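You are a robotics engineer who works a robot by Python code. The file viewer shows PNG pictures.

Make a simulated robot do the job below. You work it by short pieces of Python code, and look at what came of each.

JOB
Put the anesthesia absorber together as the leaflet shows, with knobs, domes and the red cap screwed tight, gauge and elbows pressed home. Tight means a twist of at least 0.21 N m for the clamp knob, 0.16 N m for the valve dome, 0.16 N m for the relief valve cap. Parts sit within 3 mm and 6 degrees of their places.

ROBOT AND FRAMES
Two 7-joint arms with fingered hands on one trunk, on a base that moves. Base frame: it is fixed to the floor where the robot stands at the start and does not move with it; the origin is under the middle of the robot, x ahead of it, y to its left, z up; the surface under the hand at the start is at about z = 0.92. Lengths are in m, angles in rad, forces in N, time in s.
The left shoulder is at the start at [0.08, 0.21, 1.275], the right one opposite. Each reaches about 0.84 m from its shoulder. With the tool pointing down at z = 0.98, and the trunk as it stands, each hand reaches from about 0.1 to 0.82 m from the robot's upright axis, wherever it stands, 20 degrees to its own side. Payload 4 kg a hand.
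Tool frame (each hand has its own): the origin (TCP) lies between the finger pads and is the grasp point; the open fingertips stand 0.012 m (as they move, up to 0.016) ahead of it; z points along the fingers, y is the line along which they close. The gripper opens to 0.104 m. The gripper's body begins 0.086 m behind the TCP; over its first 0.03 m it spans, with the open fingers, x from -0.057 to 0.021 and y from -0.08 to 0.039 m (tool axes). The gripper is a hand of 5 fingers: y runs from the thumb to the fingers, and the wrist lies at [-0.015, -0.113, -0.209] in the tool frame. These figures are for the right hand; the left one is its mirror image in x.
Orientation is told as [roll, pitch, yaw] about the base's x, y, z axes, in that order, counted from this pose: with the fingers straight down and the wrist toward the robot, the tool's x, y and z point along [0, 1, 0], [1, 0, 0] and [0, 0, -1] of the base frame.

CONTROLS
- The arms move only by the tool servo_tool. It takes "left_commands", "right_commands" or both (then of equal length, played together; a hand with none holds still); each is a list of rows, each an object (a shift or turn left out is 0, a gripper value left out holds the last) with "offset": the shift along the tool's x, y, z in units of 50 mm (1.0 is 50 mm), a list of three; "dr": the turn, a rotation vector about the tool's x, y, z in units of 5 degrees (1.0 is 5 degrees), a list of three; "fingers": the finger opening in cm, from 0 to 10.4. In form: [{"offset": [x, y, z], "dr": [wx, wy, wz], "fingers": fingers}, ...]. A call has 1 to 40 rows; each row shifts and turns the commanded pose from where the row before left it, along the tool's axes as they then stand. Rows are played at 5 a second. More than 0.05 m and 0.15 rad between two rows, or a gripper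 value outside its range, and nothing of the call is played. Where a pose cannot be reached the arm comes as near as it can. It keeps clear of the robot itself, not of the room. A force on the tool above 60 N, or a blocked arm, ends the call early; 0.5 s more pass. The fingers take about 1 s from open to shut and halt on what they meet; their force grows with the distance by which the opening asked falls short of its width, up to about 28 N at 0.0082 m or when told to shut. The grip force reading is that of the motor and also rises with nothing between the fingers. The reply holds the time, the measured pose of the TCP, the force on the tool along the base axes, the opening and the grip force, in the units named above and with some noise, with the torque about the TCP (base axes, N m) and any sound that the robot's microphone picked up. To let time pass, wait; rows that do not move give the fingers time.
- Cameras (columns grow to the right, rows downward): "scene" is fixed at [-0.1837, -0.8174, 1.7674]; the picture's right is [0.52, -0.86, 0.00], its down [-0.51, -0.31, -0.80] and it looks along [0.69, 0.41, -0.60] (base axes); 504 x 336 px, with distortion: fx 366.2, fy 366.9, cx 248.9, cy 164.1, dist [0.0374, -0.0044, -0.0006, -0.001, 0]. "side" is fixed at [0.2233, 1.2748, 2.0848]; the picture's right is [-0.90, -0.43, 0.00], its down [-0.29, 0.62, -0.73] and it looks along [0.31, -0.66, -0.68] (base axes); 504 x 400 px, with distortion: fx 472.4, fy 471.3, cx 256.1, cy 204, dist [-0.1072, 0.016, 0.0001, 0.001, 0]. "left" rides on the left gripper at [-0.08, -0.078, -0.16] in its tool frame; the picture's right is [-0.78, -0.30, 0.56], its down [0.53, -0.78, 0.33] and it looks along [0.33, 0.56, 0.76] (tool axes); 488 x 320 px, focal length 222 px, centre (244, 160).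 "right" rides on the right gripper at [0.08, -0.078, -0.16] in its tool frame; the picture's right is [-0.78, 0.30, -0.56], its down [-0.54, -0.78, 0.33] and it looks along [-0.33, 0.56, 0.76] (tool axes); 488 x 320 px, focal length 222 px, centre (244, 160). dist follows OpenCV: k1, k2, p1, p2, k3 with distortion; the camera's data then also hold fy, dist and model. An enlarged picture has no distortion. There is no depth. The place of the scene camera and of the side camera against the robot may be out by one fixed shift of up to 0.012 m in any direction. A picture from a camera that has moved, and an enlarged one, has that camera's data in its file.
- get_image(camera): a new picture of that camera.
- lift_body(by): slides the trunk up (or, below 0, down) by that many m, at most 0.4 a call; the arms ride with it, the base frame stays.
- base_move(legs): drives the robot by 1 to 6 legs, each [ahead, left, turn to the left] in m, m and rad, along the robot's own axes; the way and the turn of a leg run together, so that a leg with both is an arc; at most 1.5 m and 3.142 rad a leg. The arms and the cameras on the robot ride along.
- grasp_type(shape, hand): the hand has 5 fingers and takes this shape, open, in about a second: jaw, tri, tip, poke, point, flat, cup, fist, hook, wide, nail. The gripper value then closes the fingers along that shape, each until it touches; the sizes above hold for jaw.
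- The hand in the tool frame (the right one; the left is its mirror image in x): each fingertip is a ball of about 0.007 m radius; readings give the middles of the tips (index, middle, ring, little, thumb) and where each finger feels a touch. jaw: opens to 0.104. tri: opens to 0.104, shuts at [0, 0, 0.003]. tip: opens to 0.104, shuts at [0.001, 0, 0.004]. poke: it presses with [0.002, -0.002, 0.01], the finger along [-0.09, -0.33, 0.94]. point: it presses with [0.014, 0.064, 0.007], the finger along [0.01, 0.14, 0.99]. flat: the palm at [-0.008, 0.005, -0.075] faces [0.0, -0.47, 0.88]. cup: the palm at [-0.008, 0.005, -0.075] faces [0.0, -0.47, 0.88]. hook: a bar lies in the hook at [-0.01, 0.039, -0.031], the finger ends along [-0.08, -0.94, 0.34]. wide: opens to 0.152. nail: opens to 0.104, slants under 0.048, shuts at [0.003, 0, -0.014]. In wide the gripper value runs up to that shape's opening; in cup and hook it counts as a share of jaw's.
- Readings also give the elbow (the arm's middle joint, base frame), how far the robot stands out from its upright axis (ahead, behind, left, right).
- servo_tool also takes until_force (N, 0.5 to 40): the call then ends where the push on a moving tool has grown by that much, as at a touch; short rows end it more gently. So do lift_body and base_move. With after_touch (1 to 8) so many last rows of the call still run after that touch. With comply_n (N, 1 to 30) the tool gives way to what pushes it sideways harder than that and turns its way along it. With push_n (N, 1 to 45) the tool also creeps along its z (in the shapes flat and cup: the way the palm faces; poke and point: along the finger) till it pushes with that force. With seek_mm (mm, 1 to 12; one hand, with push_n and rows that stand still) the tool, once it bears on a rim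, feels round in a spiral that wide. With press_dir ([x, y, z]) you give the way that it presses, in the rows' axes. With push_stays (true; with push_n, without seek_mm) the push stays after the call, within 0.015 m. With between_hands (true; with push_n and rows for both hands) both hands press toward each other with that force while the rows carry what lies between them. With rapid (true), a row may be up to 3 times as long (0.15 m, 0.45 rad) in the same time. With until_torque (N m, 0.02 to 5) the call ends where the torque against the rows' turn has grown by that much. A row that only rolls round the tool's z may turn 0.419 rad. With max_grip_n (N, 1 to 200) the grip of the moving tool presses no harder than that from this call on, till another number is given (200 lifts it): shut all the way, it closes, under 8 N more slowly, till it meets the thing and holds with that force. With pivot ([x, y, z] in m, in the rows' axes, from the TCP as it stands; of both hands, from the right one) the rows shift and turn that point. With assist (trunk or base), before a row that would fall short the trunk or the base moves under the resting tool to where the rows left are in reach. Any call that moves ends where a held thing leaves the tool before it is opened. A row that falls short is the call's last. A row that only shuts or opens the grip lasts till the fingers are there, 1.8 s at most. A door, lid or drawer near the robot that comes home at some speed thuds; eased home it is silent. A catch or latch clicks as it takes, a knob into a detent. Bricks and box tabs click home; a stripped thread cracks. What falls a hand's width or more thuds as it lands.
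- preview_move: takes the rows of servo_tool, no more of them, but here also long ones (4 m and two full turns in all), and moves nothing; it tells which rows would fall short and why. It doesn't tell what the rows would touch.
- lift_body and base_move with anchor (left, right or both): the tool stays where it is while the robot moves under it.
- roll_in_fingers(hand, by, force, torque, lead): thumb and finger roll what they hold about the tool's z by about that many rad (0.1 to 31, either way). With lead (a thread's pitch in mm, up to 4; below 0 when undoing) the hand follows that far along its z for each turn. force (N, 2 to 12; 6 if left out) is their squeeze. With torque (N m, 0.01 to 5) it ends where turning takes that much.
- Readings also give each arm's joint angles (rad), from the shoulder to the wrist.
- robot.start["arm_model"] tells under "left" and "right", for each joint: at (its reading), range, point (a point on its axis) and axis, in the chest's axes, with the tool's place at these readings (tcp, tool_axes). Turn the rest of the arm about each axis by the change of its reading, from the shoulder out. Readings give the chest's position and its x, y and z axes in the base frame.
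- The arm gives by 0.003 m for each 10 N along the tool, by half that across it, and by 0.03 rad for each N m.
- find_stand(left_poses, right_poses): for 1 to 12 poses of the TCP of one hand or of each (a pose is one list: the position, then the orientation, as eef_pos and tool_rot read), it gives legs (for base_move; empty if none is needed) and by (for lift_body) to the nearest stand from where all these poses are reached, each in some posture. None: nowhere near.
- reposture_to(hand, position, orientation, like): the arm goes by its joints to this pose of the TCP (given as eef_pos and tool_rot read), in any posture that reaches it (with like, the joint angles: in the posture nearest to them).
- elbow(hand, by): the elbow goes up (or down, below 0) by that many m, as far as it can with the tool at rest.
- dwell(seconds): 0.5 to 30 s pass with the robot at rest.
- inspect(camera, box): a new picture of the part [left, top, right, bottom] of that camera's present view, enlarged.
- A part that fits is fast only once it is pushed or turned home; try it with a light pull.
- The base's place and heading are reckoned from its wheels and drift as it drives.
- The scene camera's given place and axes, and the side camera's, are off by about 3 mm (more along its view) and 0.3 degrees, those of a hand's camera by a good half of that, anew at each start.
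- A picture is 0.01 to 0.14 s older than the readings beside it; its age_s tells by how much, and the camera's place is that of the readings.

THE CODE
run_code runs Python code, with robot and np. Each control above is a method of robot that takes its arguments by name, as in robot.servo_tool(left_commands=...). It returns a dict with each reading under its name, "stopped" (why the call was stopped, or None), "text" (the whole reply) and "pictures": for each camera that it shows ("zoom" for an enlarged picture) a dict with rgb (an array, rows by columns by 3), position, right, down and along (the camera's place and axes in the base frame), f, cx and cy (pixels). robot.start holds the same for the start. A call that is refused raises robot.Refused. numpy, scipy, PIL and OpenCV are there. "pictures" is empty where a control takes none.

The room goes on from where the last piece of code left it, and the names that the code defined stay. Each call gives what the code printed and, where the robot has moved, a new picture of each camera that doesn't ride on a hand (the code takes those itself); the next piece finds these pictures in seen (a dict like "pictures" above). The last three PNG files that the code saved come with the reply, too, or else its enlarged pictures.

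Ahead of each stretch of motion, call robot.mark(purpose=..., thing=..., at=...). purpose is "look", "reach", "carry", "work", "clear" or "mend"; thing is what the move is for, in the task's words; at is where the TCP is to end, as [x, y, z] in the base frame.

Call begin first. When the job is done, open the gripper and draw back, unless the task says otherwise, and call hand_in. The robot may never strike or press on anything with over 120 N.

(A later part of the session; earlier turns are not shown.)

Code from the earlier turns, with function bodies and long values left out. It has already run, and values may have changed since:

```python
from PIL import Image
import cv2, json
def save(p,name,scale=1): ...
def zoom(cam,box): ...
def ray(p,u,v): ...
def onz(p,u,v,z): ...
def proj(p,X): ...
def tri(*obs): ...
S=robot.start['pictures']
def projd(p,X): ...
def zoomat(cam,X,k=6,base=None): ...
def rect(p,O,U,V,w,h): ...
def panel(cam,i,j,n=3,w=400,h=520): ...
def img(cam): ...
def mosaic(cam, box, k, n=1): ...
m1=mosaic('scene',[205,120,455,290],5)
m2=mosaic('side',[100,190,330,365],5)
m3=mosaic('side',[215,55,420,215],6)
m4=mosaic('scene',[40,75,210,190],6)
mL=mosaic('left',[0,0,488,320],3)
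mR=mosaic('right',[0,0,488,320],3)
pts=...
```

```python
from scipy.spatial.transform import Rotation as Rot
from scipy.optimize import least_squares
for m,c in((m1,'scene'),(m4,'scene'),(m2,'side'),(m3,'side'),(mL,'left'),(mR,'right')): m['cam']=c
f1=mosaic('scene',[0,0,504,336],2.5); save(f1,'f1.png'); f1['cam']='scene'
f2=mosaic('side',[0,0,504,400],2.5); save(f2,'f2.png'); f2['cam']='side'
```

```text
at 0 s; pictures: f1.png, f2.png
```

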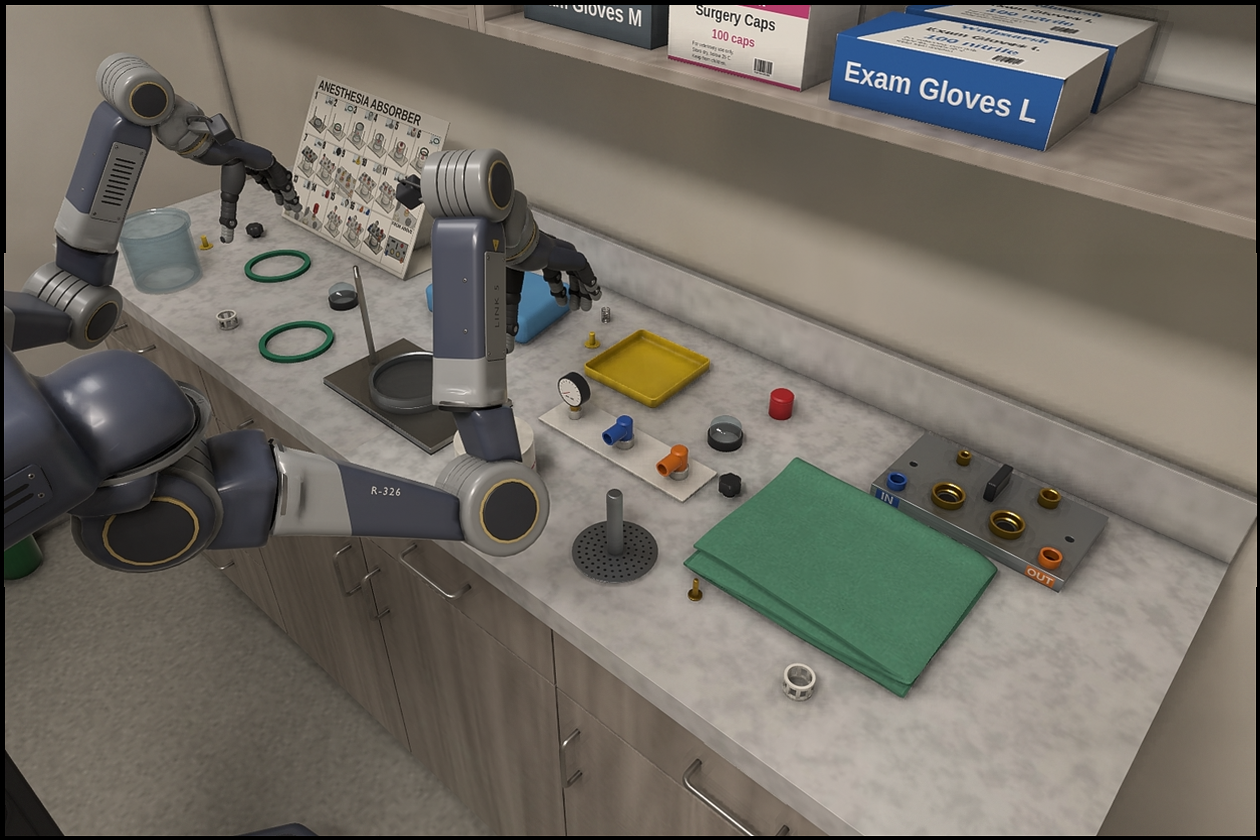

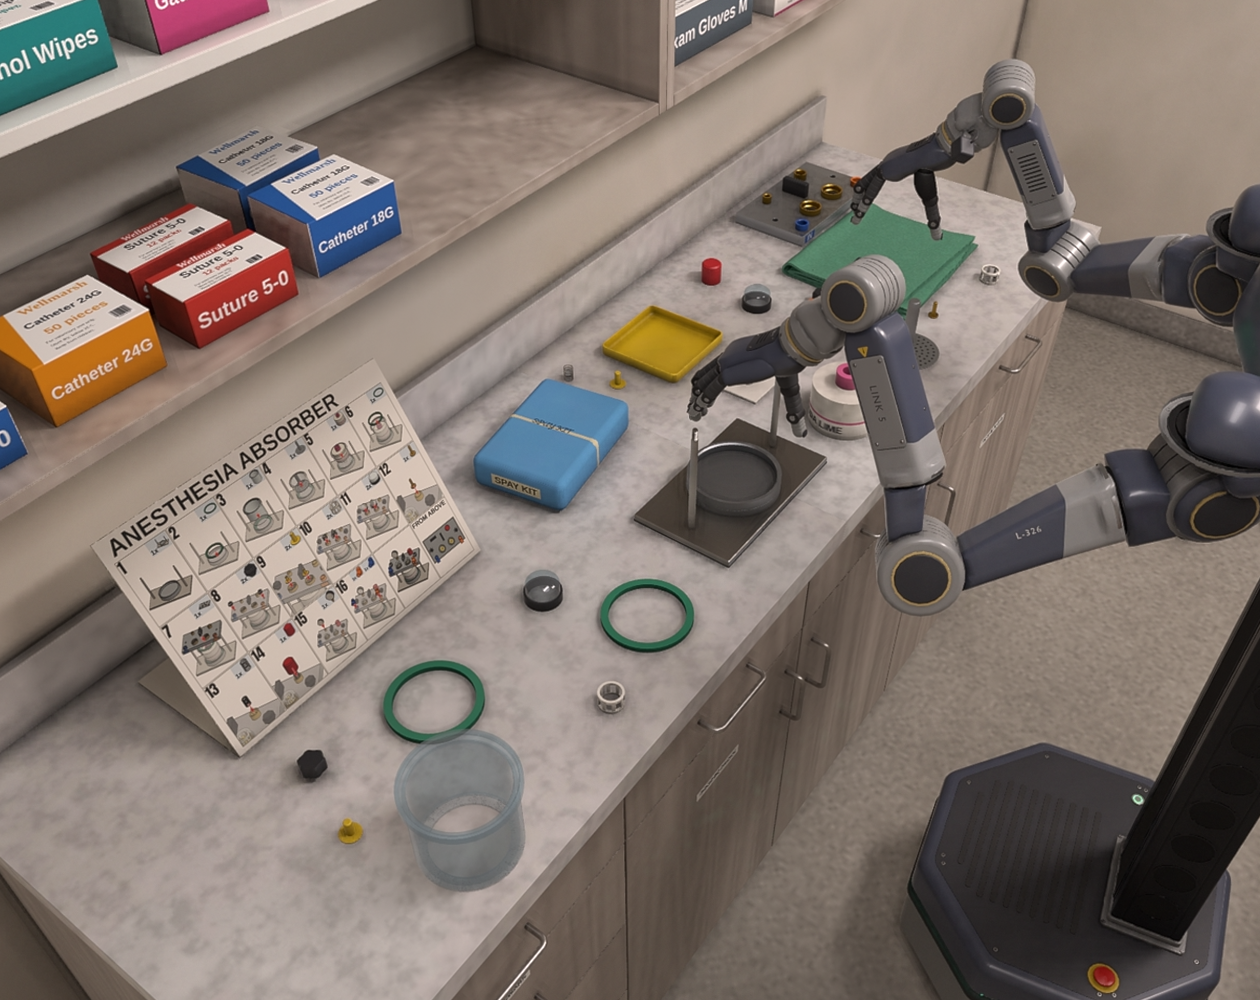

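```python
CAL={c:np.zeros(6) for c in('scene','side','left','right')}  # shift(3), rotvec(3); fixed cams: world axes ; hand cams: camera axes
def cal(p,C=None):
    C=C or CAL
    if p.get('calibrated'): return p
    c=C[p['cam']]; q=dict(p)
    Rc=np.stack([p['right'],p['down'],p['along']],1)
    u,s,vt=np.linalg.svd(Rc);Rc=u@vt
    if p['cam'] in('scene','side'):
        q['position']=np.array(p['position'])+c[:3]; R2=Rot.from_rotvec(c[3:]).as_matrix()@Rc
    else:
        q['position']=np.array(p['position'])+Rc@c[:3]; R2=Rc@Rot.from_rotvec(c[3:]).as_matrix()
    q['right'],q['down'],q['along']=R2.T
    q['calibrated']=True
    return q
def bundle(obs3,obsP,verbose=True):
    names=['scene','side','left','right']
    def unpack(x):
        C={n:x[6*i:6*i+6].copy() for i,n in enumerate(names)}
        C['scene'][:3]+=x[24:27];C['side'][:3]+=x[24:27]
        return C,x[27]
    def res(x):
        C,z=unpack(x); r=[]
        cache={}
        def g(p):
            if id(p) not in cache: cache[id(p)]=cal(p,C)
            return cache[id(p)]
        for o in obs3:
            oo=[(g(p),u,v) for p,u,v in o]
            X,_=tri(*oo)
            for p,u,v in oo: r+=list((proj(p,X)-[u,v])/1.5)
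        for (p,uv,q,uv2) in obsP:
            a=onzv(g(p),uv,z);b=onzv(g(q),uv2,z)
            r+=list(((a-b)[:,:2]/0.001).ravel())
        r+=list(x[0:3]/0.003)+list(x[3:6]/0.004)+list(x[6:9]/0.003)+list(x[9:12]/0.004)
        r+=list(x[12:15]/0.0013)+list(x[15:18]/0.0025)+list(x[18:21]/0.0013)+list(x[21:24]/0.0025)+list(x[24:27]/0.007)
        r.append((x[27]-0.92)/0.01)
        return np.array(r)
    x0=np.zeros(28);x0[27]=0.92
    s=least_squares(res,x0,loss='soft_l1',x_scale=0.003)
    C,z=unpack(s.x)
    if verbose:
        print('rms',np.sqrt(np.mean(s.fun**2)),'z',z,'common',s.x[24:27])
        for n in names: print(n,C[n][:3]*1000,np.degrees(C[n][3:]))
    return C,z
def onzv(p,uv,z):
    uv=np.asarray(uv,float)
    d=np.array(p['along'])+np.outer((uv[:,0]-p['cx'])/p['f'],p['right'])+np.outer((uv[:,1]-p['cy'])/p['f'],p['down'])
    o=np.array(p['position']); return o+d*((z-o[2])/d[:,2])[:,None]
obs3=[o for k,o in pts.items() if k not in('ringA','leafBR')]
C,z=bundle(obs3,[]);CAL.update(C)
for k,o in pts.items():
    X,e=tri(*[(cal(p),u,v) for p,u,v in o]); print(k,X,np.array(e)*1000)
```

```text
rms 0.35695700744738906 z 0.92 common [-0.0037 -0.001  -0.0069]
scene [-5.0792 -0.7344 -6.811 ] [-0.0285  0.0033  0.1283]
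side [-3.1236 -1.357  -7.9976] [0.0818 0.0199 0.0224]
left [-0.0753  0.8413  0.0592] [-0.2126 -0.046  -0.0025]
right [ 0.8926 -0.3979  0.1687] [-0.0086  0.1063  0.1248]
A [0.5921 0.2102 0.9286] [0.5298 0.7071 0.2185]
B [0.7471 0.1835 0.9283] [1.1194 0.123  1.0957]
C [ 0.6971 -0.0842  0.9295] [0.1241 0.5636 0.4503]
D [ 0.543  -0.0546  0.9289] [0.3895 0.3974 0.6587]
rodL [0.6654 0.1705 1.1059] [0.259  0.3826 0.1642]
disc2 [ 0.9094 -0.0947  0.9433] [0.2032 0.4485 0.1288 0.5347]
spring [ 0.9872 -0.0725  0.9448] [0.5845 0.391  0.9559 1.0163]
poppet [ 0.5011 -0.5036  0.9476] [0.4048 0.204  0.5211]
screen [ 0.5152 -0.3819  1.0193] [0.1616 0.1616]
red [ 0.8941 -0.4451  0.9559] [0.306 0.306]
cageR [ 0.4416 -0.6602  0.942 ] [0.8338 0.8338]
cageL [0.6335 0.4843 0.9432] [0.459 0.459]
disc1 [0.8147 0.7698 0.9428] [0.1125 0.1125]
knobL [0.8999 0.719  0.9432] [0.2408 0.2408]
holeL [ 0.8537 -0.6601  0.9424] [0.2757 0.2757]
holeR [ 0.8102 -0.8722  0.9421] [0.1745 0.1745]
gaugeS [ 0.893  -0.7164  0.9561] [0.0802 0.0802]
inS [ 0.7975 -0.6525  0.9543] [0.0665 0.0665]
reliefS [ 0.8668 -0.8338  0.957 ] [0.2298 0.2298]
valveL [ 0.8045 -0.7196  0.9545] [0.318 0.318]
valveR [ 0.7882 -0.7978  0.9548] [0.2331 0.2331]
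leafBR [0.913  0.3305 0.9243] [2.1114 0.9339 1.947 ]
blueTop [ 0.7033 -0.2837  0.9672] [0.0957 0.0957]
orTop [ 0.6849 -0.3821  0.9674] [0.3028 0.3028]
rackA [ 0.6902 -0.1401  0.9241] [0.3507 0.34   0.1568]
rackB [ 0.6395 -0.4128  0.9249] [0.1423 0.1423]
ringA [0.6521 0.3387 0.9264] [1.6992 1.8082 3.2223]
at 0 s; pictures: none, as the robot has not moved
```

```python
def ortho(p,x0,x1,y0,y1,res,z):
    # image: up = +x, left = +y
    xs=np.arange(x1,x0,-res); ys=np.arange(y1,y0,-res)
    Y,X=np.meshgrid(ys,xs)
    P=np.stack([X,Y,np.full_like(X,z)],-1)
    q=cal(p)
    uv=proj(q,P).astype(np.float32)
    front=((P-q['position'])@q['along'])>0.02
    uv[~front]=-10
    return cv2.remap(np.asarray(p['rgb']).astype(np.uint8),uv[...,0],uv[...,1],cv2.INTER_LINEAR),P
def hp(im):
    g=np.log(im.astype(np.float32).mean(-1)+5)
    return cv2.GaussianBlur(g,(0,0),1.5)-cv2.GaussianBlur(g,(0,0),8)
def cmask(im):
    f=cv2.GaussianBlur(im.astype(np.float32),(0,0),1.0)
    g=f.mean(-1); sat=f.max(-1)-f.min(-1)
    return (g>95)&(g<205)&(sat<32)
def texmatch(p,q,z,box=(0.35,1.2,-1.0,1.0),res=0.001,half=24,step=24,srch=5,thr=0.8):
    a,P=ortho(p,*box,res,z);b,_=ortho(q,*box,res,z)
    ha,hb=hp(a),hp(b)
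    uu=P[...,0]*0.982-P[...,1]*0.191
    ok=cmask(a)&cmask(b)&(uu>0.48)&(uu<1.04)&(abs(ha)<0.09)&(abs(hb)<0.09)
    A=[];B=[];D=[]
    for i in range(half+srch+1,a.shape[0]-half-srch-1,step):
        for j in range(half+srch+1,a.shape[1]-half-srch-1,step):
            if not ok[i-half-srch:i+half+srch,j-half-srch:j+half+srch].all(): continue
            t=ha[i-half:i+half+1,j-half:j+half+1]; s=hb[i-half-srch:i+half+srch+1,j-half-srch:j+half+srch+1]
            c=cv2.matchTemplate(s,t,cv2.TM_CCOEFF_NORMED)
            k=np.unravel_index(c.argmax(),c.shape)
            if c.max()<thr or min(k)==0 or max(k)==2*srch: continue
            di=k[0]-srch+0.5*(c[k[0]-1,k[1]]-c[k[0]+1,k[1]])/(c[k[0]-1,k[1]]-2*c[k]+c[k[0]+1,k[1]])
            dj=k[1]-srch+0.5*(c[k[0],k[1]-1]-c[k[0],k[1]+1])/(c[k[0],k[1]-1]-2*c[k]+c[k[0],k[1]+1])
            X=P[i,j];X2=X+np.array([-di*res,-dj*res,0])
            A.append(proj(cal(p),X));B.append(proj(cal(q),X2));D.append(np.r_[X[:2],(X2-X)[:2]])
    return np.array(A),np.array(B),np.array(D)
F1=mosaic('scene',[30,70,500,336],4);F1['cam']='scene'
F2=mosaic('side',[0,50,450,400],4);F2['cam']='side'
obsP=[]
for p,q in((F1,F2),(F1,mL),(F1,mR),(F2,mL),(F2,mR),(mL,mR)):
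    A,B,D=texmatch(p,q,0.92,half=18,step=18)
    print(p['cam'],q['cam'],len(A),D[:,2:].mean(0)*1000 if len(A) else '',D[:,2:].std(0)*1000 if len(A) else '')
    if len(A): obsP.append((p,A,q,B))
C,z=bundle(obs3,obsP);CAL.update(C)
o1,_=ortho(F1,0.3,1.2,-1.0,1.0,0.00125,z);o2,_=ortho(F2,0.3,1.2,-1.0,1.0,0.00125,z)
Image.fromarray(np.vstack([o1,o2])).save('o.png')
```

```text
scene side 185 [ 0.6784 -0.4917] [0.4889 0.6358]
scene left 27 [-0.0706  1.0233] [0.188  0.7432]
scene right 32 [-0.2217 -0.3441] [0.5719 0.3936]
side left 80 [-0.7094  1.3431] [0.3777 0.5238]
side right 30 [-0.2865 -0.5583] [0.222  0.3749]
left right 59 [ 0.1687 -1.1407] [0.2825 0.4277]
rms 0.2602870601686297 z 0.9204491687558717 common [-0.0044  0.0003 -0.0031]
scene [-4.6557  0.663  -3.7035] [-0.0478  0.1085  0.0477]
side [-4.8383  0.0248 -3.0552] [0.1674 0.0104 0.0403]
left [0.5954 0.4152 1.6139] [-0.0786 -0.067   0.0206]
right [ 1.097  -0.398  -1.3051] [0.0444 0.1279 0.1366]
at 0 s; pictures: o.png
```

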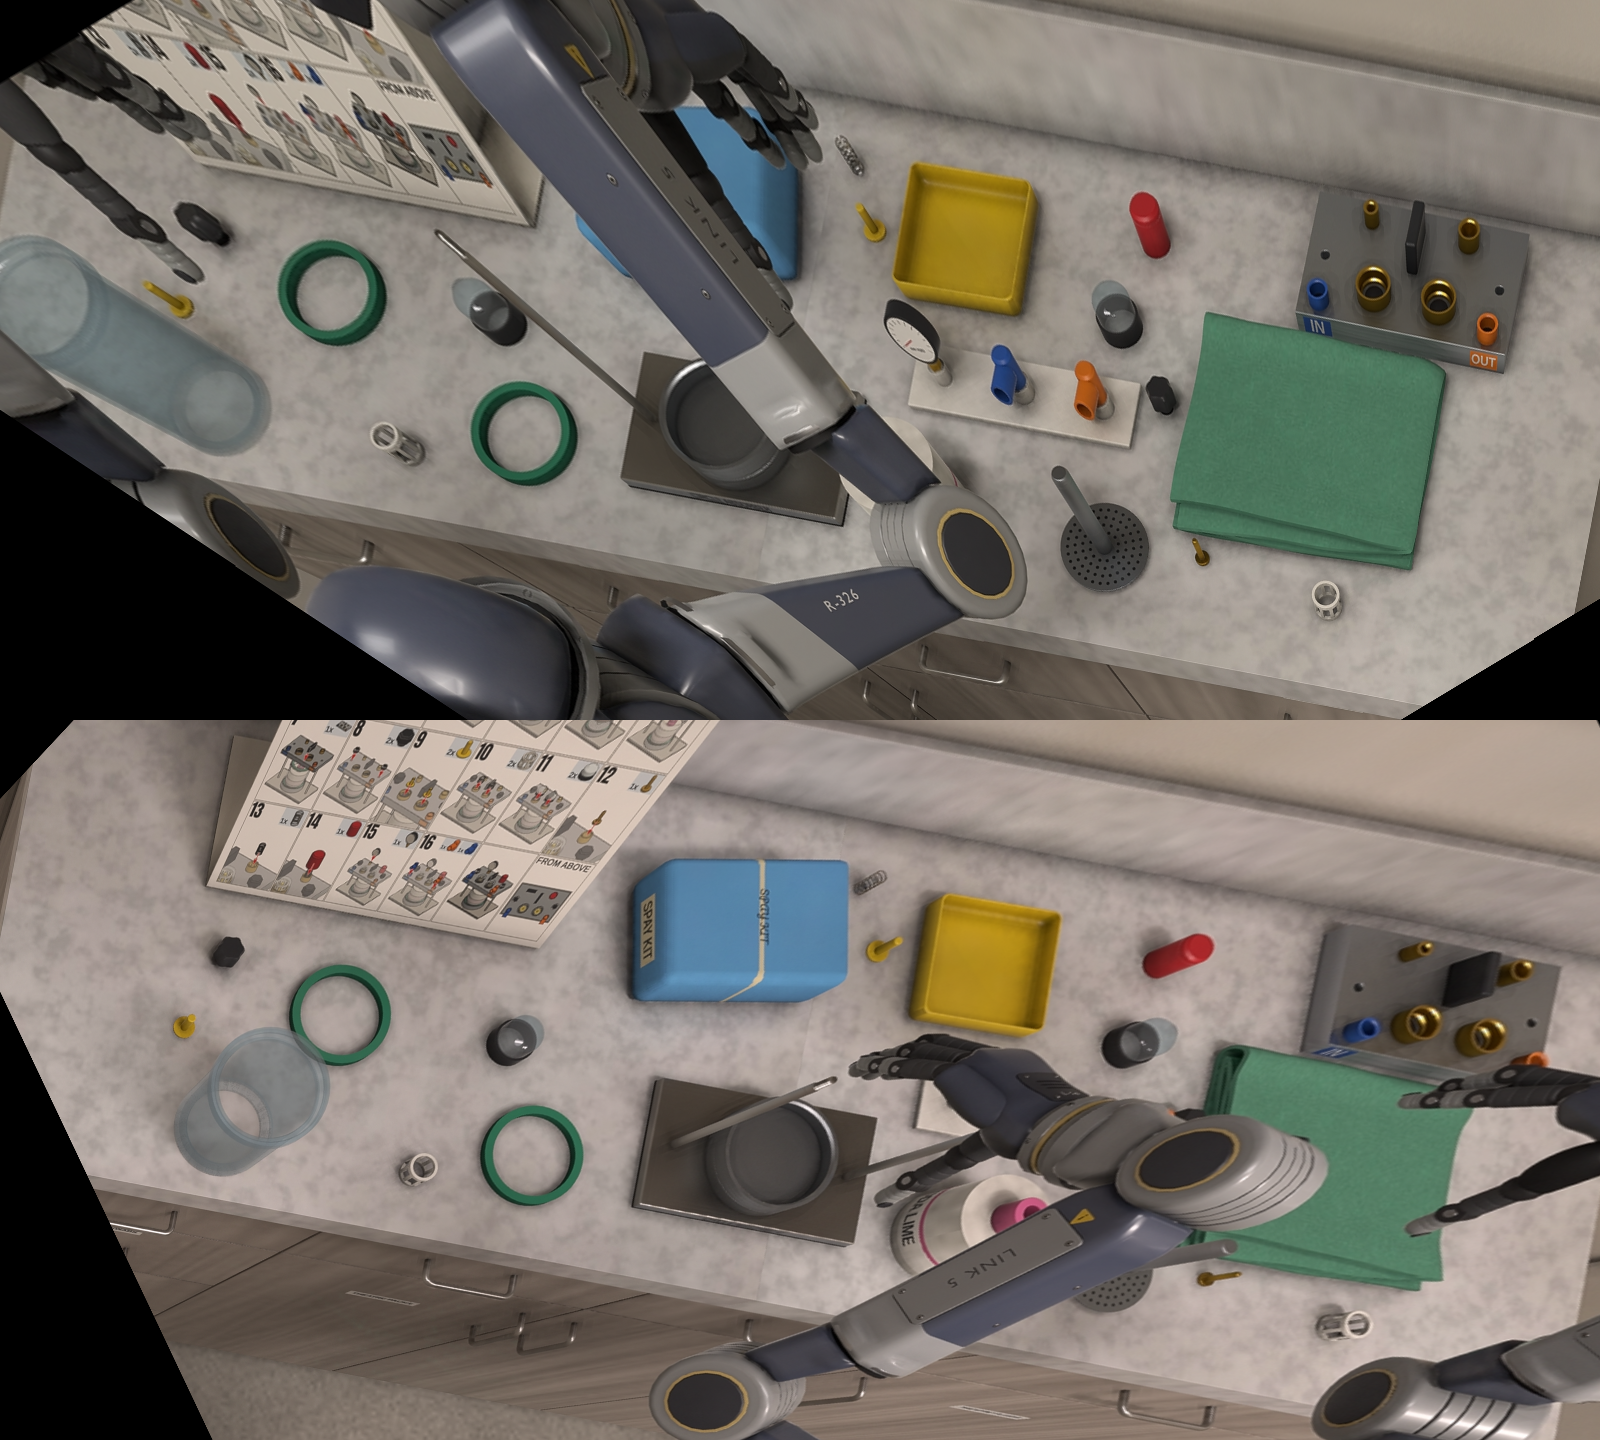

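```python
from PIL import ImageDraw
def look(cam,X,k=6,n=2,size=None):
    # enlarged, averaged picture around world point X
    base=dict(S[cam]) if cam in('scene','side') else img(cam)
    base['cam']=cam
    Xr=np.asarray(X,float)
    if cam in('left','right'): Xr=w2r(Xr)
    H,W=base['rgb'].shape[:2]
    q=cal(base)
    if size is not None:
        d=(Xr-q['position'])@q['along']; u,v=proj(q,Xr)
        k=min(6,max(1,min(W,H)/(size*base['f']/d)))
    ims=[zoomat(cam,Xr,k,base=q) for _ in range(n)]
    p=dict(ims[0]);p['rgb']=np.mean([i['rgb'] for i in ims],0).astype(np.uint8);p['cam']=cam
    if cam in('left','right'):
        for key in('position','right','down','along'): p[key]=np.mean([i[key] for i in ims],0)
    p=cal(p)
    if cam in('left','right'): p=camw(p)
    return p
# world <-> reading frame (odometry correction): Xw = ODO_R @ Xr + ODO_t
ODO={'R':np.eye(3),'t':np.zeros(3)}
def w2r(X): return (np.asarray(X,float)-ODO['t'])@ODO['R']
def r2w(X): return np.asarray(X,float)@ODO['R'].T+ODO['t']
def camw(p):
    q=dict(p);q['position']=r2w(p['position'])
    for k in('right','down','along'): q[k]=ODO['R']@p[k]
    return q
def circ(c,r,z=None,n=120,a0=0,a1=360):
    a=np.radians(np.linspace(a0,a1,n)); z=c[2] if z is None else z
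    return np.stack([c[0]+r*np.cos(a),c[1]+r*np.sin(a),np.full(n,z)],1)
def sample(p,P):
    q=cal(p);uv=proj(q,P).astype(np.float32)
    return cv2.remap(np.asarray(p['rgb']).astype(np.uint8),uv[...,0],uv[...,1],cv2.INTER_CUBIC)
def enh(a,gain=True):
    if not gain: return a
    lo,hi=np.percentile(a,0.5),np.percentile(a,99.7)
    return (np.clip((a.astype(float)-lo)/(hi-lo+1e-6),0,1)**0.8*255).astype(np.uint8)
def plan(p,c,z,half,px=500,rings=(),tick=0.01,gain=True,label=''):
    t=(np.arange(px)+.5)/px*2*half-half
    Y,X=np.meshgrid(c[1]-t,c[0]-t)
    a=enh(sample(p,np.stack([X,Y,np.full_like(X,z)],-1)),gain)
    im=Image.fromarray(a);d=ImageDraw.Draw(im);s=px/2/half;m=px/2-.5
    for k in np.arange(-int(half/tick),int(half/tick)+1):
        L=5 if k%5 else 9
        d.line([m+k*tick*s,m-L/2,m+k*tick*s,m+L/2],fill=(255,0,0));d.line([m-L/2,m+k*tick*s,m+L/2,m+k*tick*s],fill=(255,0,0))
    for r in rings:
        for an in np.arange(0,360,4): d.point([m+r*s*np.cos(np.radians(an)),m+r*s*np.sin(np.radians(an))],fill=(255,255,0))
    d.text((3,3),f"{p.get('cam','')} z={z:.4f} {label}",fill=(255,255,0))
    return np.array(im)
def elev(p,c,z0,z1,half,px=400,tick=0.005,gain=True):
    q=cal(p);h=np.array([c[0],c[1],0])-q['position']*[1,1,0];h/=np.linalg.norm(h);e=np.array([h[1],-h[0],0])
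    s=px/2/half;H=int((z1-z0)*s)
    t=(np.arange(px)+.5)/s-half;zz=z1-(np.arange(H)+.5)/s
    P=np.array([c[0],c[1],0])+t[None,:,None]*e+zz[:,None,None]*np.array([0,0,1.])
    im=Image.fromarray(enh(sample(p,P),gain));d=ImageDraw.Draw(im);m=px/2-.5
    for k in range(int(np.ceil(z0/tick)),int(z1/tick)+1):
        y=(z1-k*tick)*s-.5
        for j in range(-int(half/tick),int(half/tick)+1): d.rectangle([m+j*tick*s,y,m+j*tick*s+(1 if j==0 else 0),y],fill=(255,0,0) if j%2==0 and k%2==0 else (0,255,255))
        if k%2==0: d.text((2,y-5),f"{k*tick:.3f}",fill=(255,0,0))
    d.text((px-110,3),f"{p.get('cam','')} {e[0]:.2f},{e[1]:.2f}",fill=(255,255,0))
    return np.array(im)
def sheet(ims,name,cols=3):
    rows=[ims[i:i+cols] for i in range(0,len(ims),cols)]
    W=max(sum(i.shape[1] for i in r) for r in rows);H=sum(max(i.shape[0] for i in r) for r in rows)
    out=np.zeros((H,W,3),np.uint8);y=0
    for r in rows:
        x=0
        for i in r: out[y:y+i.shape[0],x:x+i.shape[1]]=i;x+=i.shape[1]
        y+=max(i.shape[0] for i in r)
    Image.fromarray(out).save(name)
def over(p,curves=(),X=None,size=None,px=600,gain=True,dots=()):
    q=cal(p);H,W=p['rgb'].shape[:2]
    if X is None: u,v,hw=W/2,H/2,max(W,H)/2
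    else:
        u,v=proj(q,X);hw=size/2*q['f']/((np.asarray(X)-q['position'])@q['along'])
    s=px/2/hw
    M=np.array([[s,0,px/2-s*u],[0,s,px/2-s*v]])
    a=cv2.warpAffine(np.asarray(p['rgb']).astype(np.uint8),M,(px,px),flags=cv2.INTER_CUBIC)
    im=Image.fromarray(enh(a,gain));d=ImageDraw.Draw(im)
    cols=[(255,0,0),(255,255,0),(0,255,255),(255,0,255),(0,255,0),(255,128,0)]
    for i,cu in enumerate(curves):
        for x,y in proj(q,cu)*s+M[:,2]: d.point([x,y],fill=cols[i%6])
    for i,cu in enumerate(dots):
        x,y=proj(q,cu)*s+M[:,2]; d.line([x-4,y,x+4,y],fill=cols[i%6]);d.line([x,y-4,x,y+4],fill=cols[i%6])
    d.text((3,3),p.get('cam',''),fill=(255,255,0))
    return np.array(im)
ims=[]
cA=[0.658,0.339,0.928];cB=[0.833,0.578,0.928];cD=[0.6445,0.0625,0.948]
VA=[look(c,cA,size=0.17) for c in('scene','side','left')]
VB=[look(c,cB,size=0.17) for c in('scene','side')]
VD=[look(c,cD,size=0.19) for c in('scene','side','left','right')]
ims=[plan(p,cA,0.928,0.075,rings=(0.05,0.06)) for p in VA]+[plan(p,cB,0.928,0.075,rings=(0.05,0.06)) for p in VB]
sheet(ims,'a.png')
sheet([plan(p,cD,0.948,0.085,px=650,rings=(0.065,0.07)) for p in VD],'b.png',2)
```

```text
at 0 s; pictures: a.png, b.png
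```

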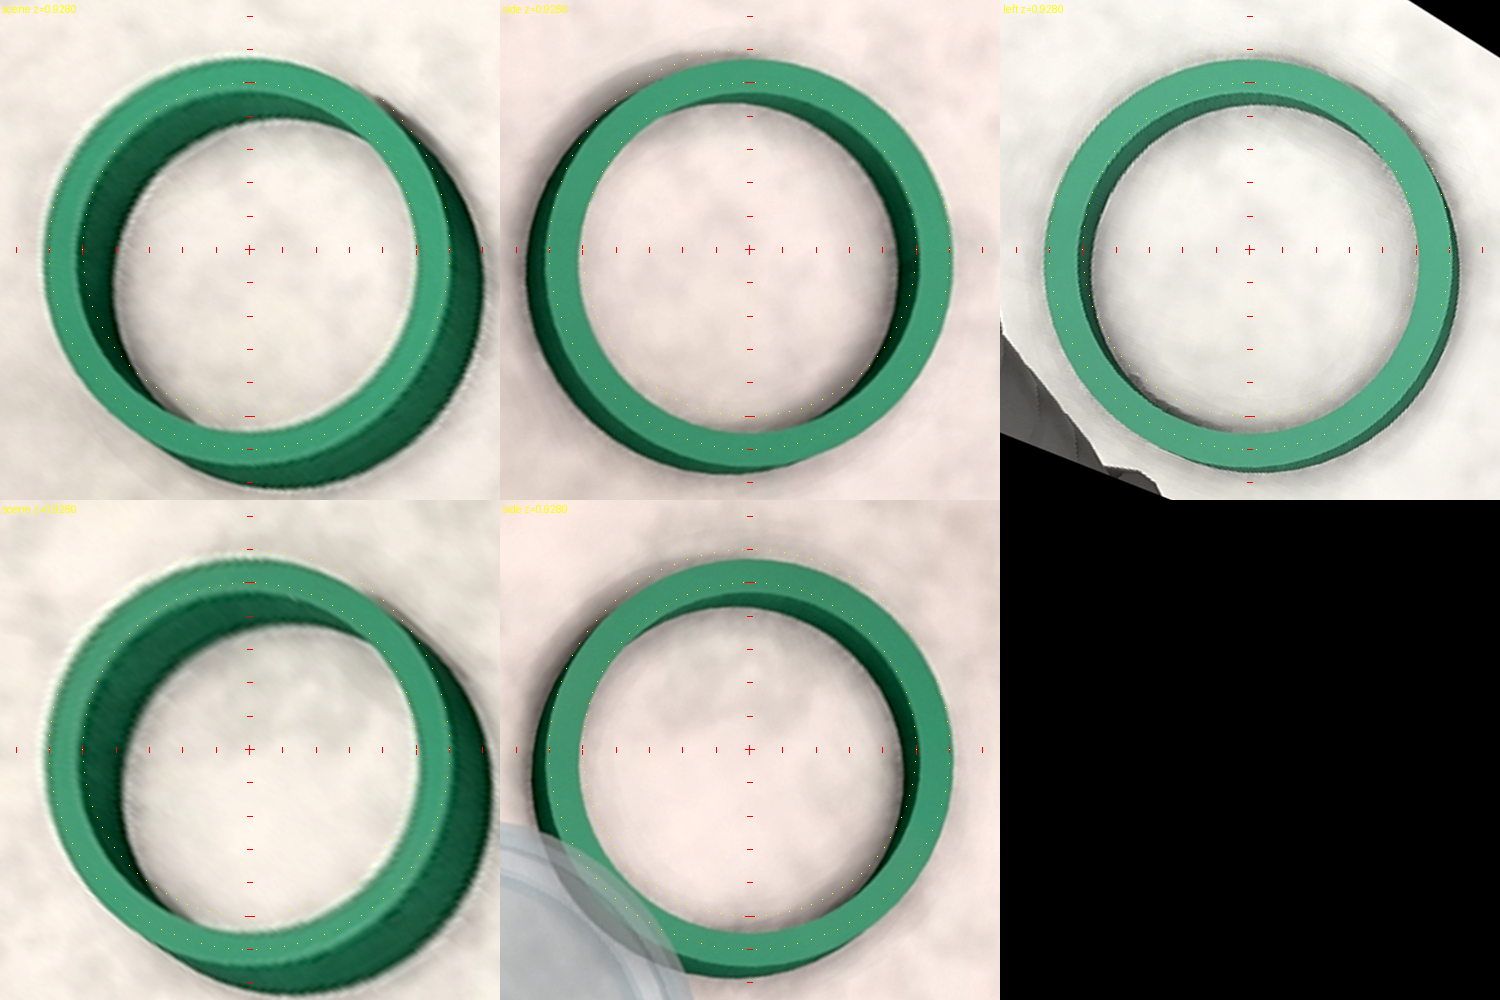

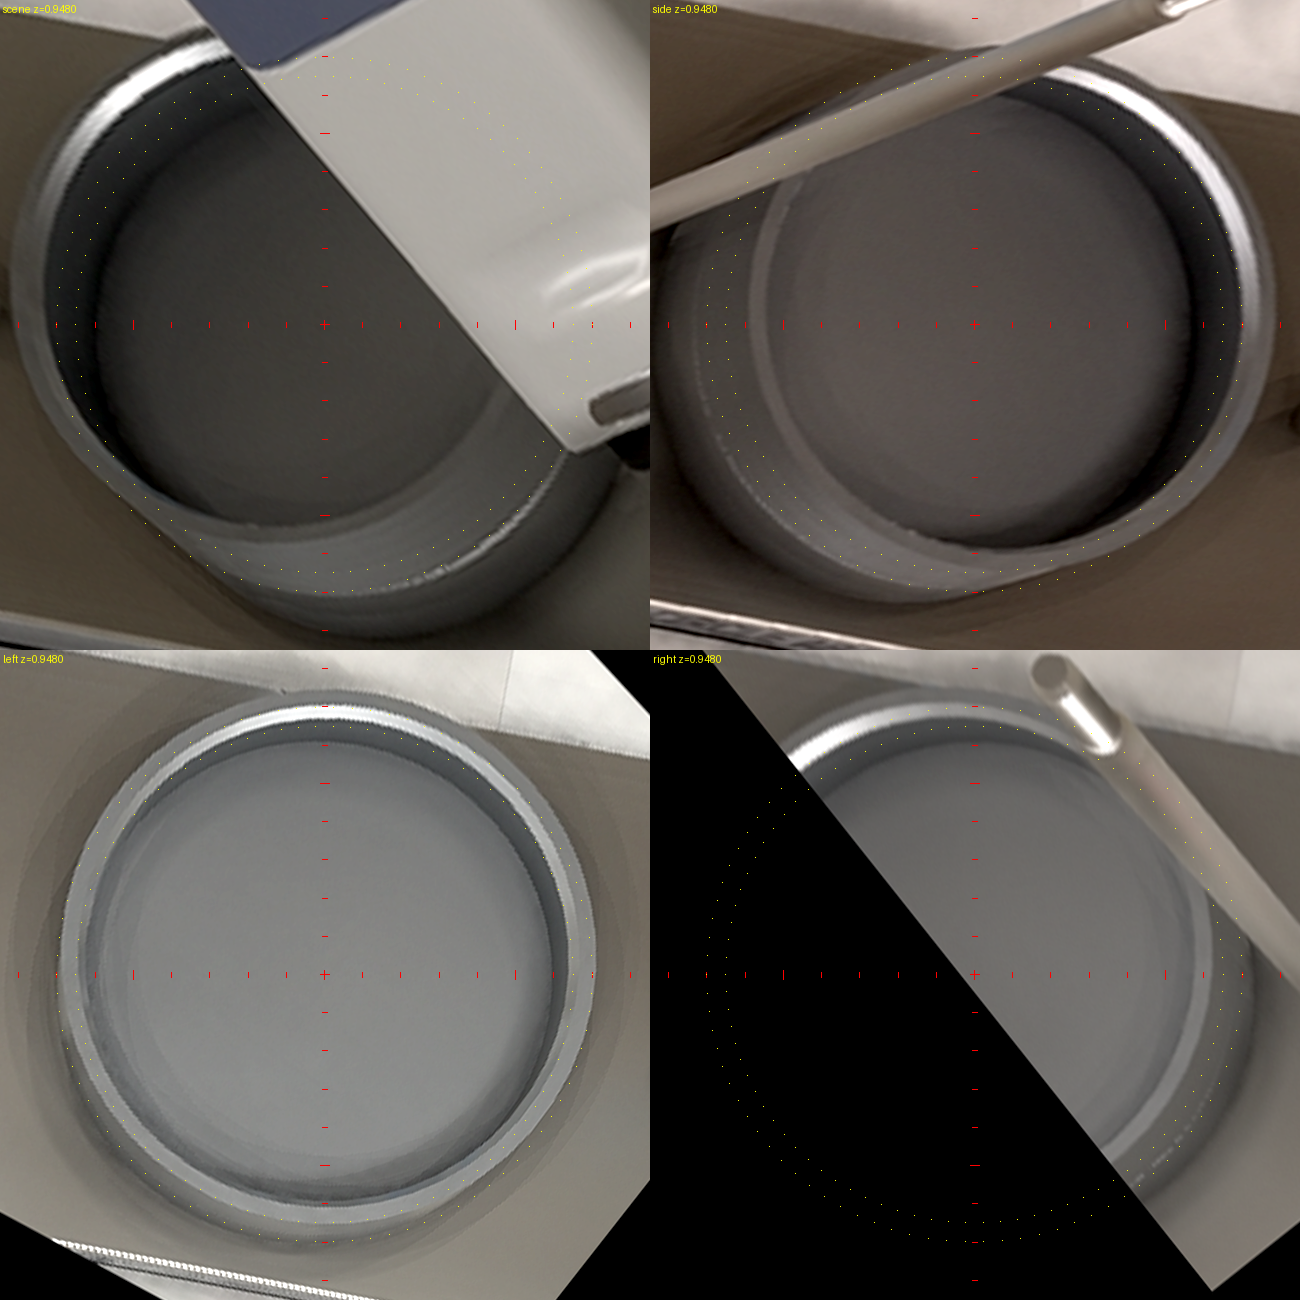

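```python
cA=np.array([0.6543,0.3394,0.928]);cB=np.array([0.8293,0.5783,0.928])
cD=[0.645,0.0635,0.9575]
sheet([plan(p,cD,0.9575,0.085,px=650,rings=(0.064,0.068)) for p in VD],'b.png',2)
cC=[0.685,0.728,0.98]
VC=[look(c,cC,size=0.2) for c in('scene','side')]
sheet([elev(p,cC,0.86,1.10,0.08,px=600) for p in VC],'a.png',2)
sheet([plan(p,cC,1.04,0.085,px=650,rings=(0.06,0.065)) for p in VC]+[plan(p,cC,0.92,0.085,px=650,rings=(0.05,0.06)) for p in VC],'c.png',2)
```

```text
at 0 s; pictures: b.png, a.png, c.png
```

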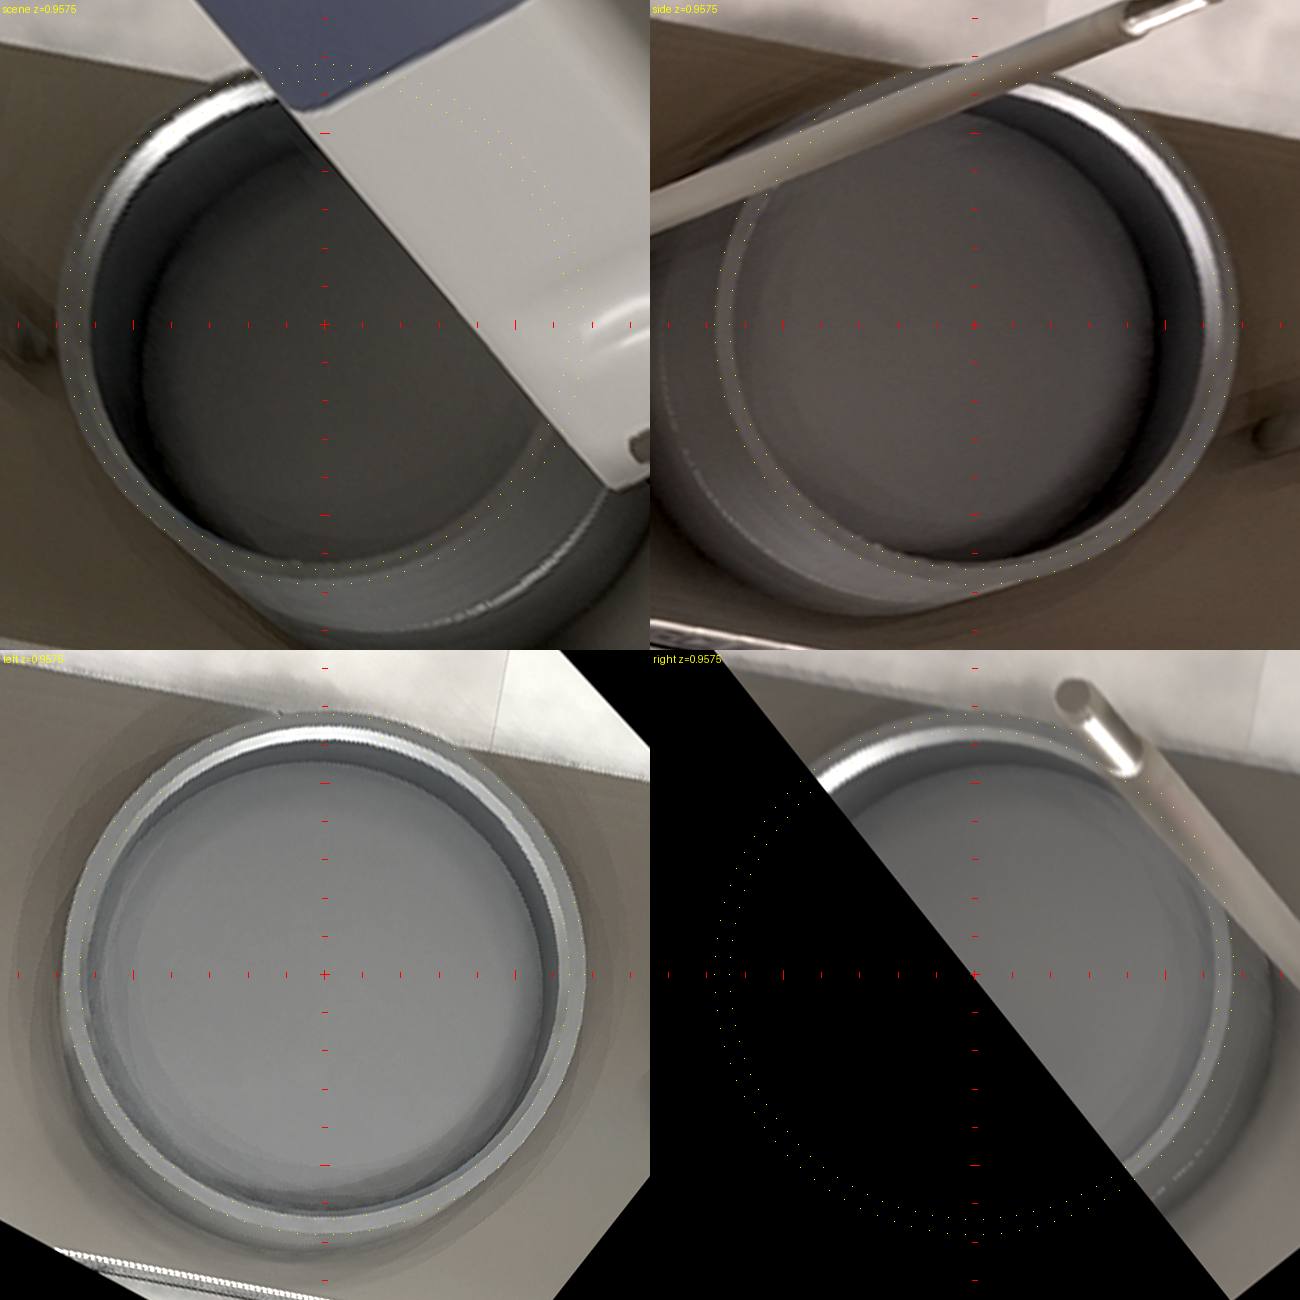

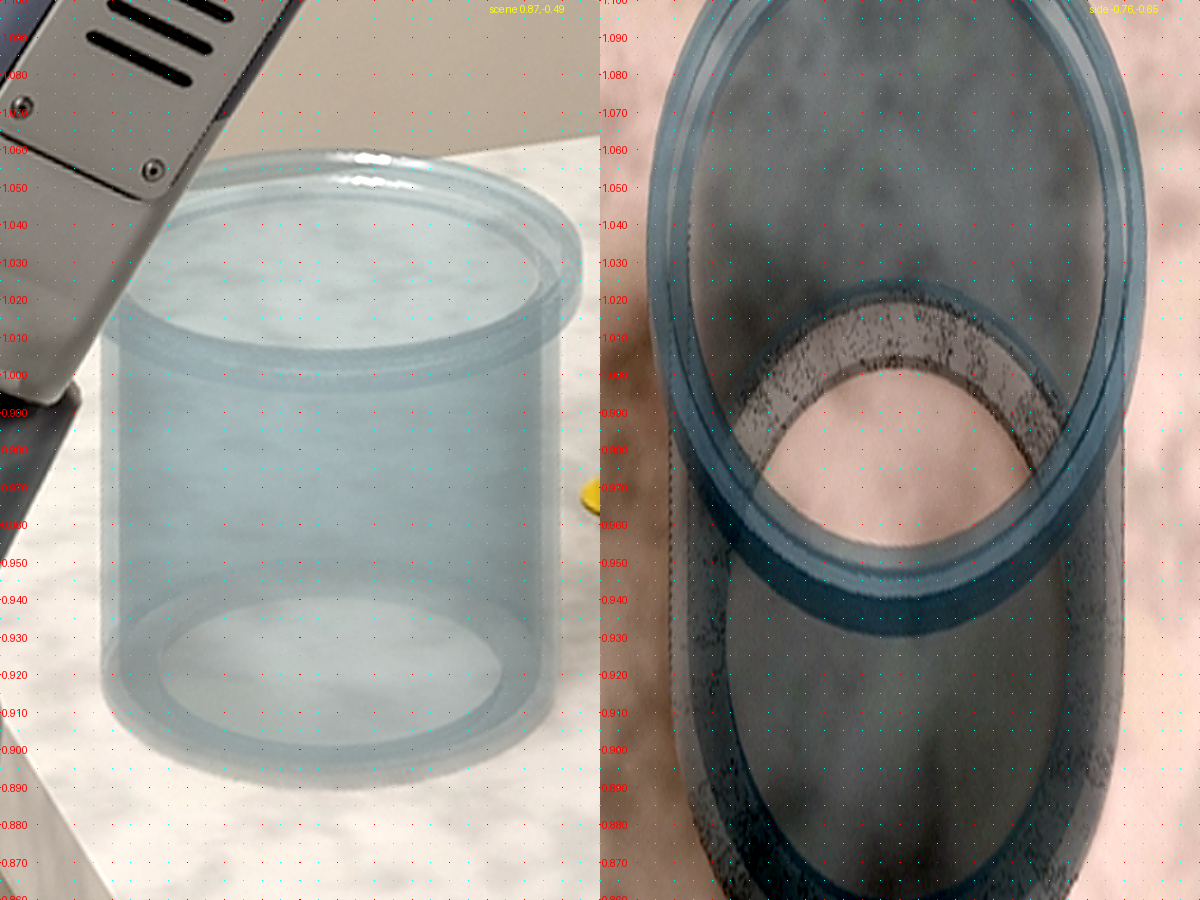

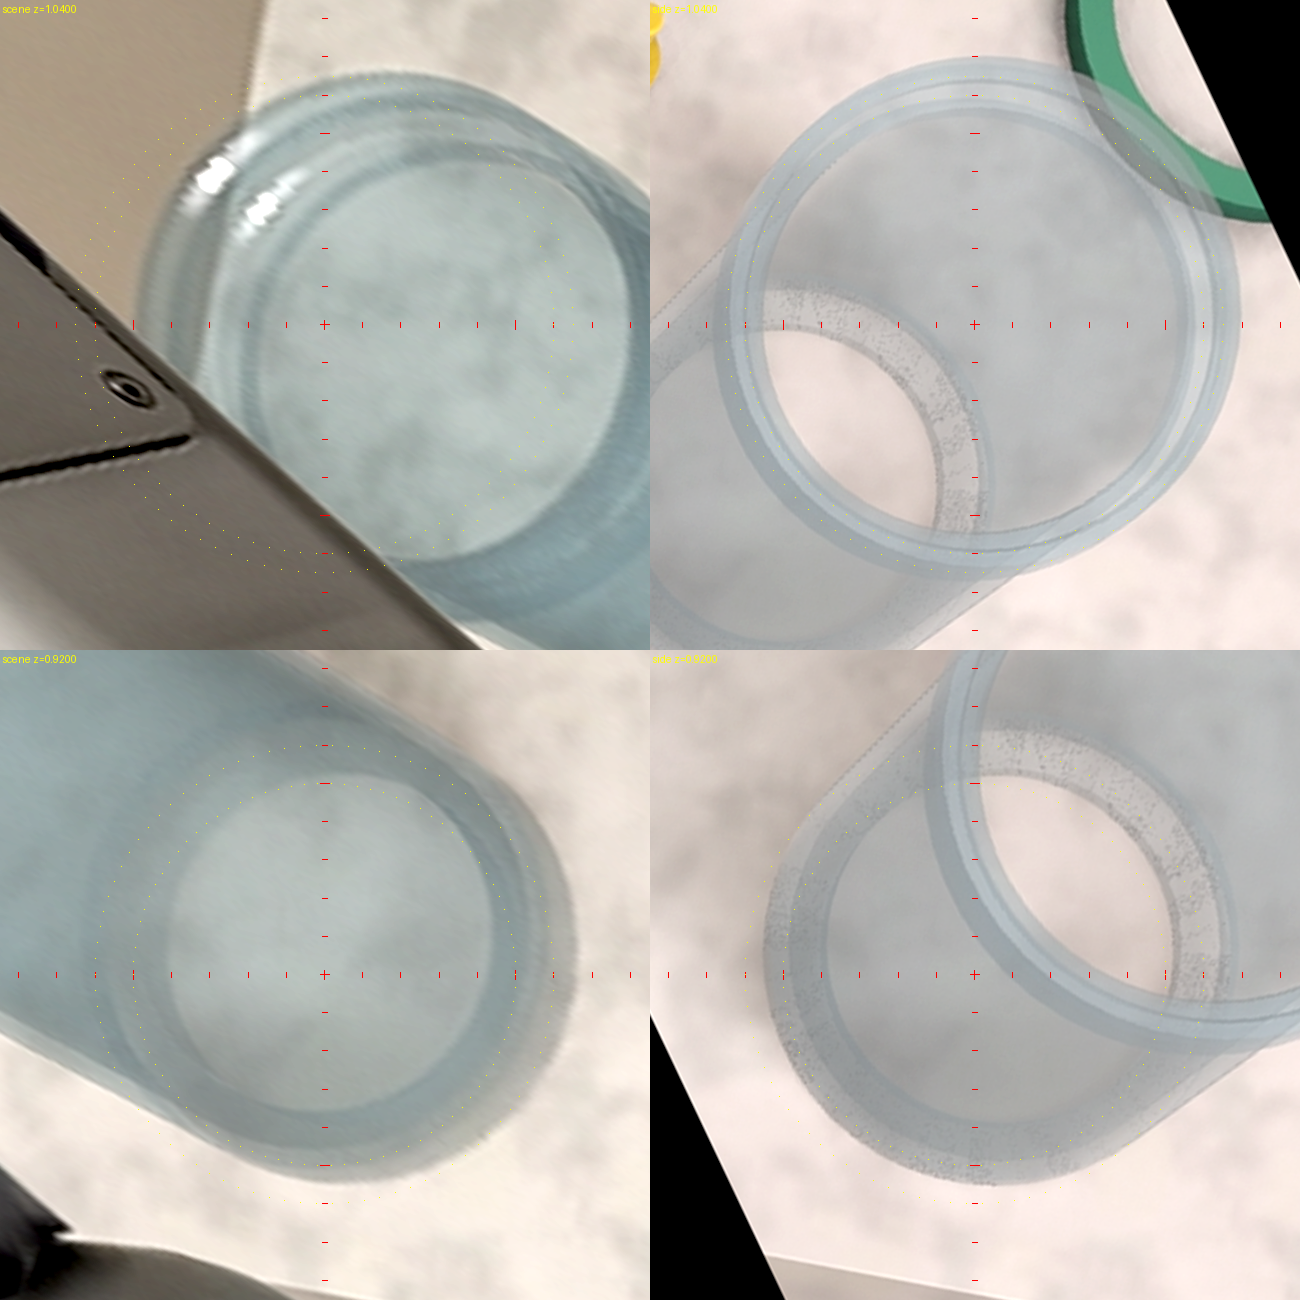

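```python
P0={'disc1':(0.8147,0.7698,0.943,0.02),'disc2':(0.9094,-0.0947,0.943,0.02),'spring':(0.9872,-0.0725,0.945,0.02),'poppet':(0.5011,-0.5036,0.948,0.02),
'cageL':(0.6335,0.4843,0.943,0.028),'cageR':(0.4416,-0.6602,0.942,0.028),'knobL':(0.8999,0.719,0.943,0.025),'knobR':(0.698,-0.452,0.943,0.025),
'red':(0.8941,-0.4451,0.956,0.028),'domeL':(0.795,0.364,0.96,0.035),'domeR':(0.792,-0.408,0.96,0.035)}
VV={}
def esheet(names,name,cams=('scene','side')):
    ims=[]
    for k in names:
        x,y,zt,h=P0[k]
        VV[k]=[look(c,[x,y,0.935],n=3) for c in cams]
        ims+=[elev(p,[x,y],0.92-h*0.7,0.92+h*1.8,h,px=380) for p in VV[k]]
    sheet(ims,name,4)
esheet(['disc1','disc2','spring','poppet'],'a.png')
esheet(['cageL','cageR','knobL','knobR'],'b.png')
esheet(['red','domeL','domeR'],'c.png')
```

```text
at 0 s; pictures: a.png, b.png, c.png
```

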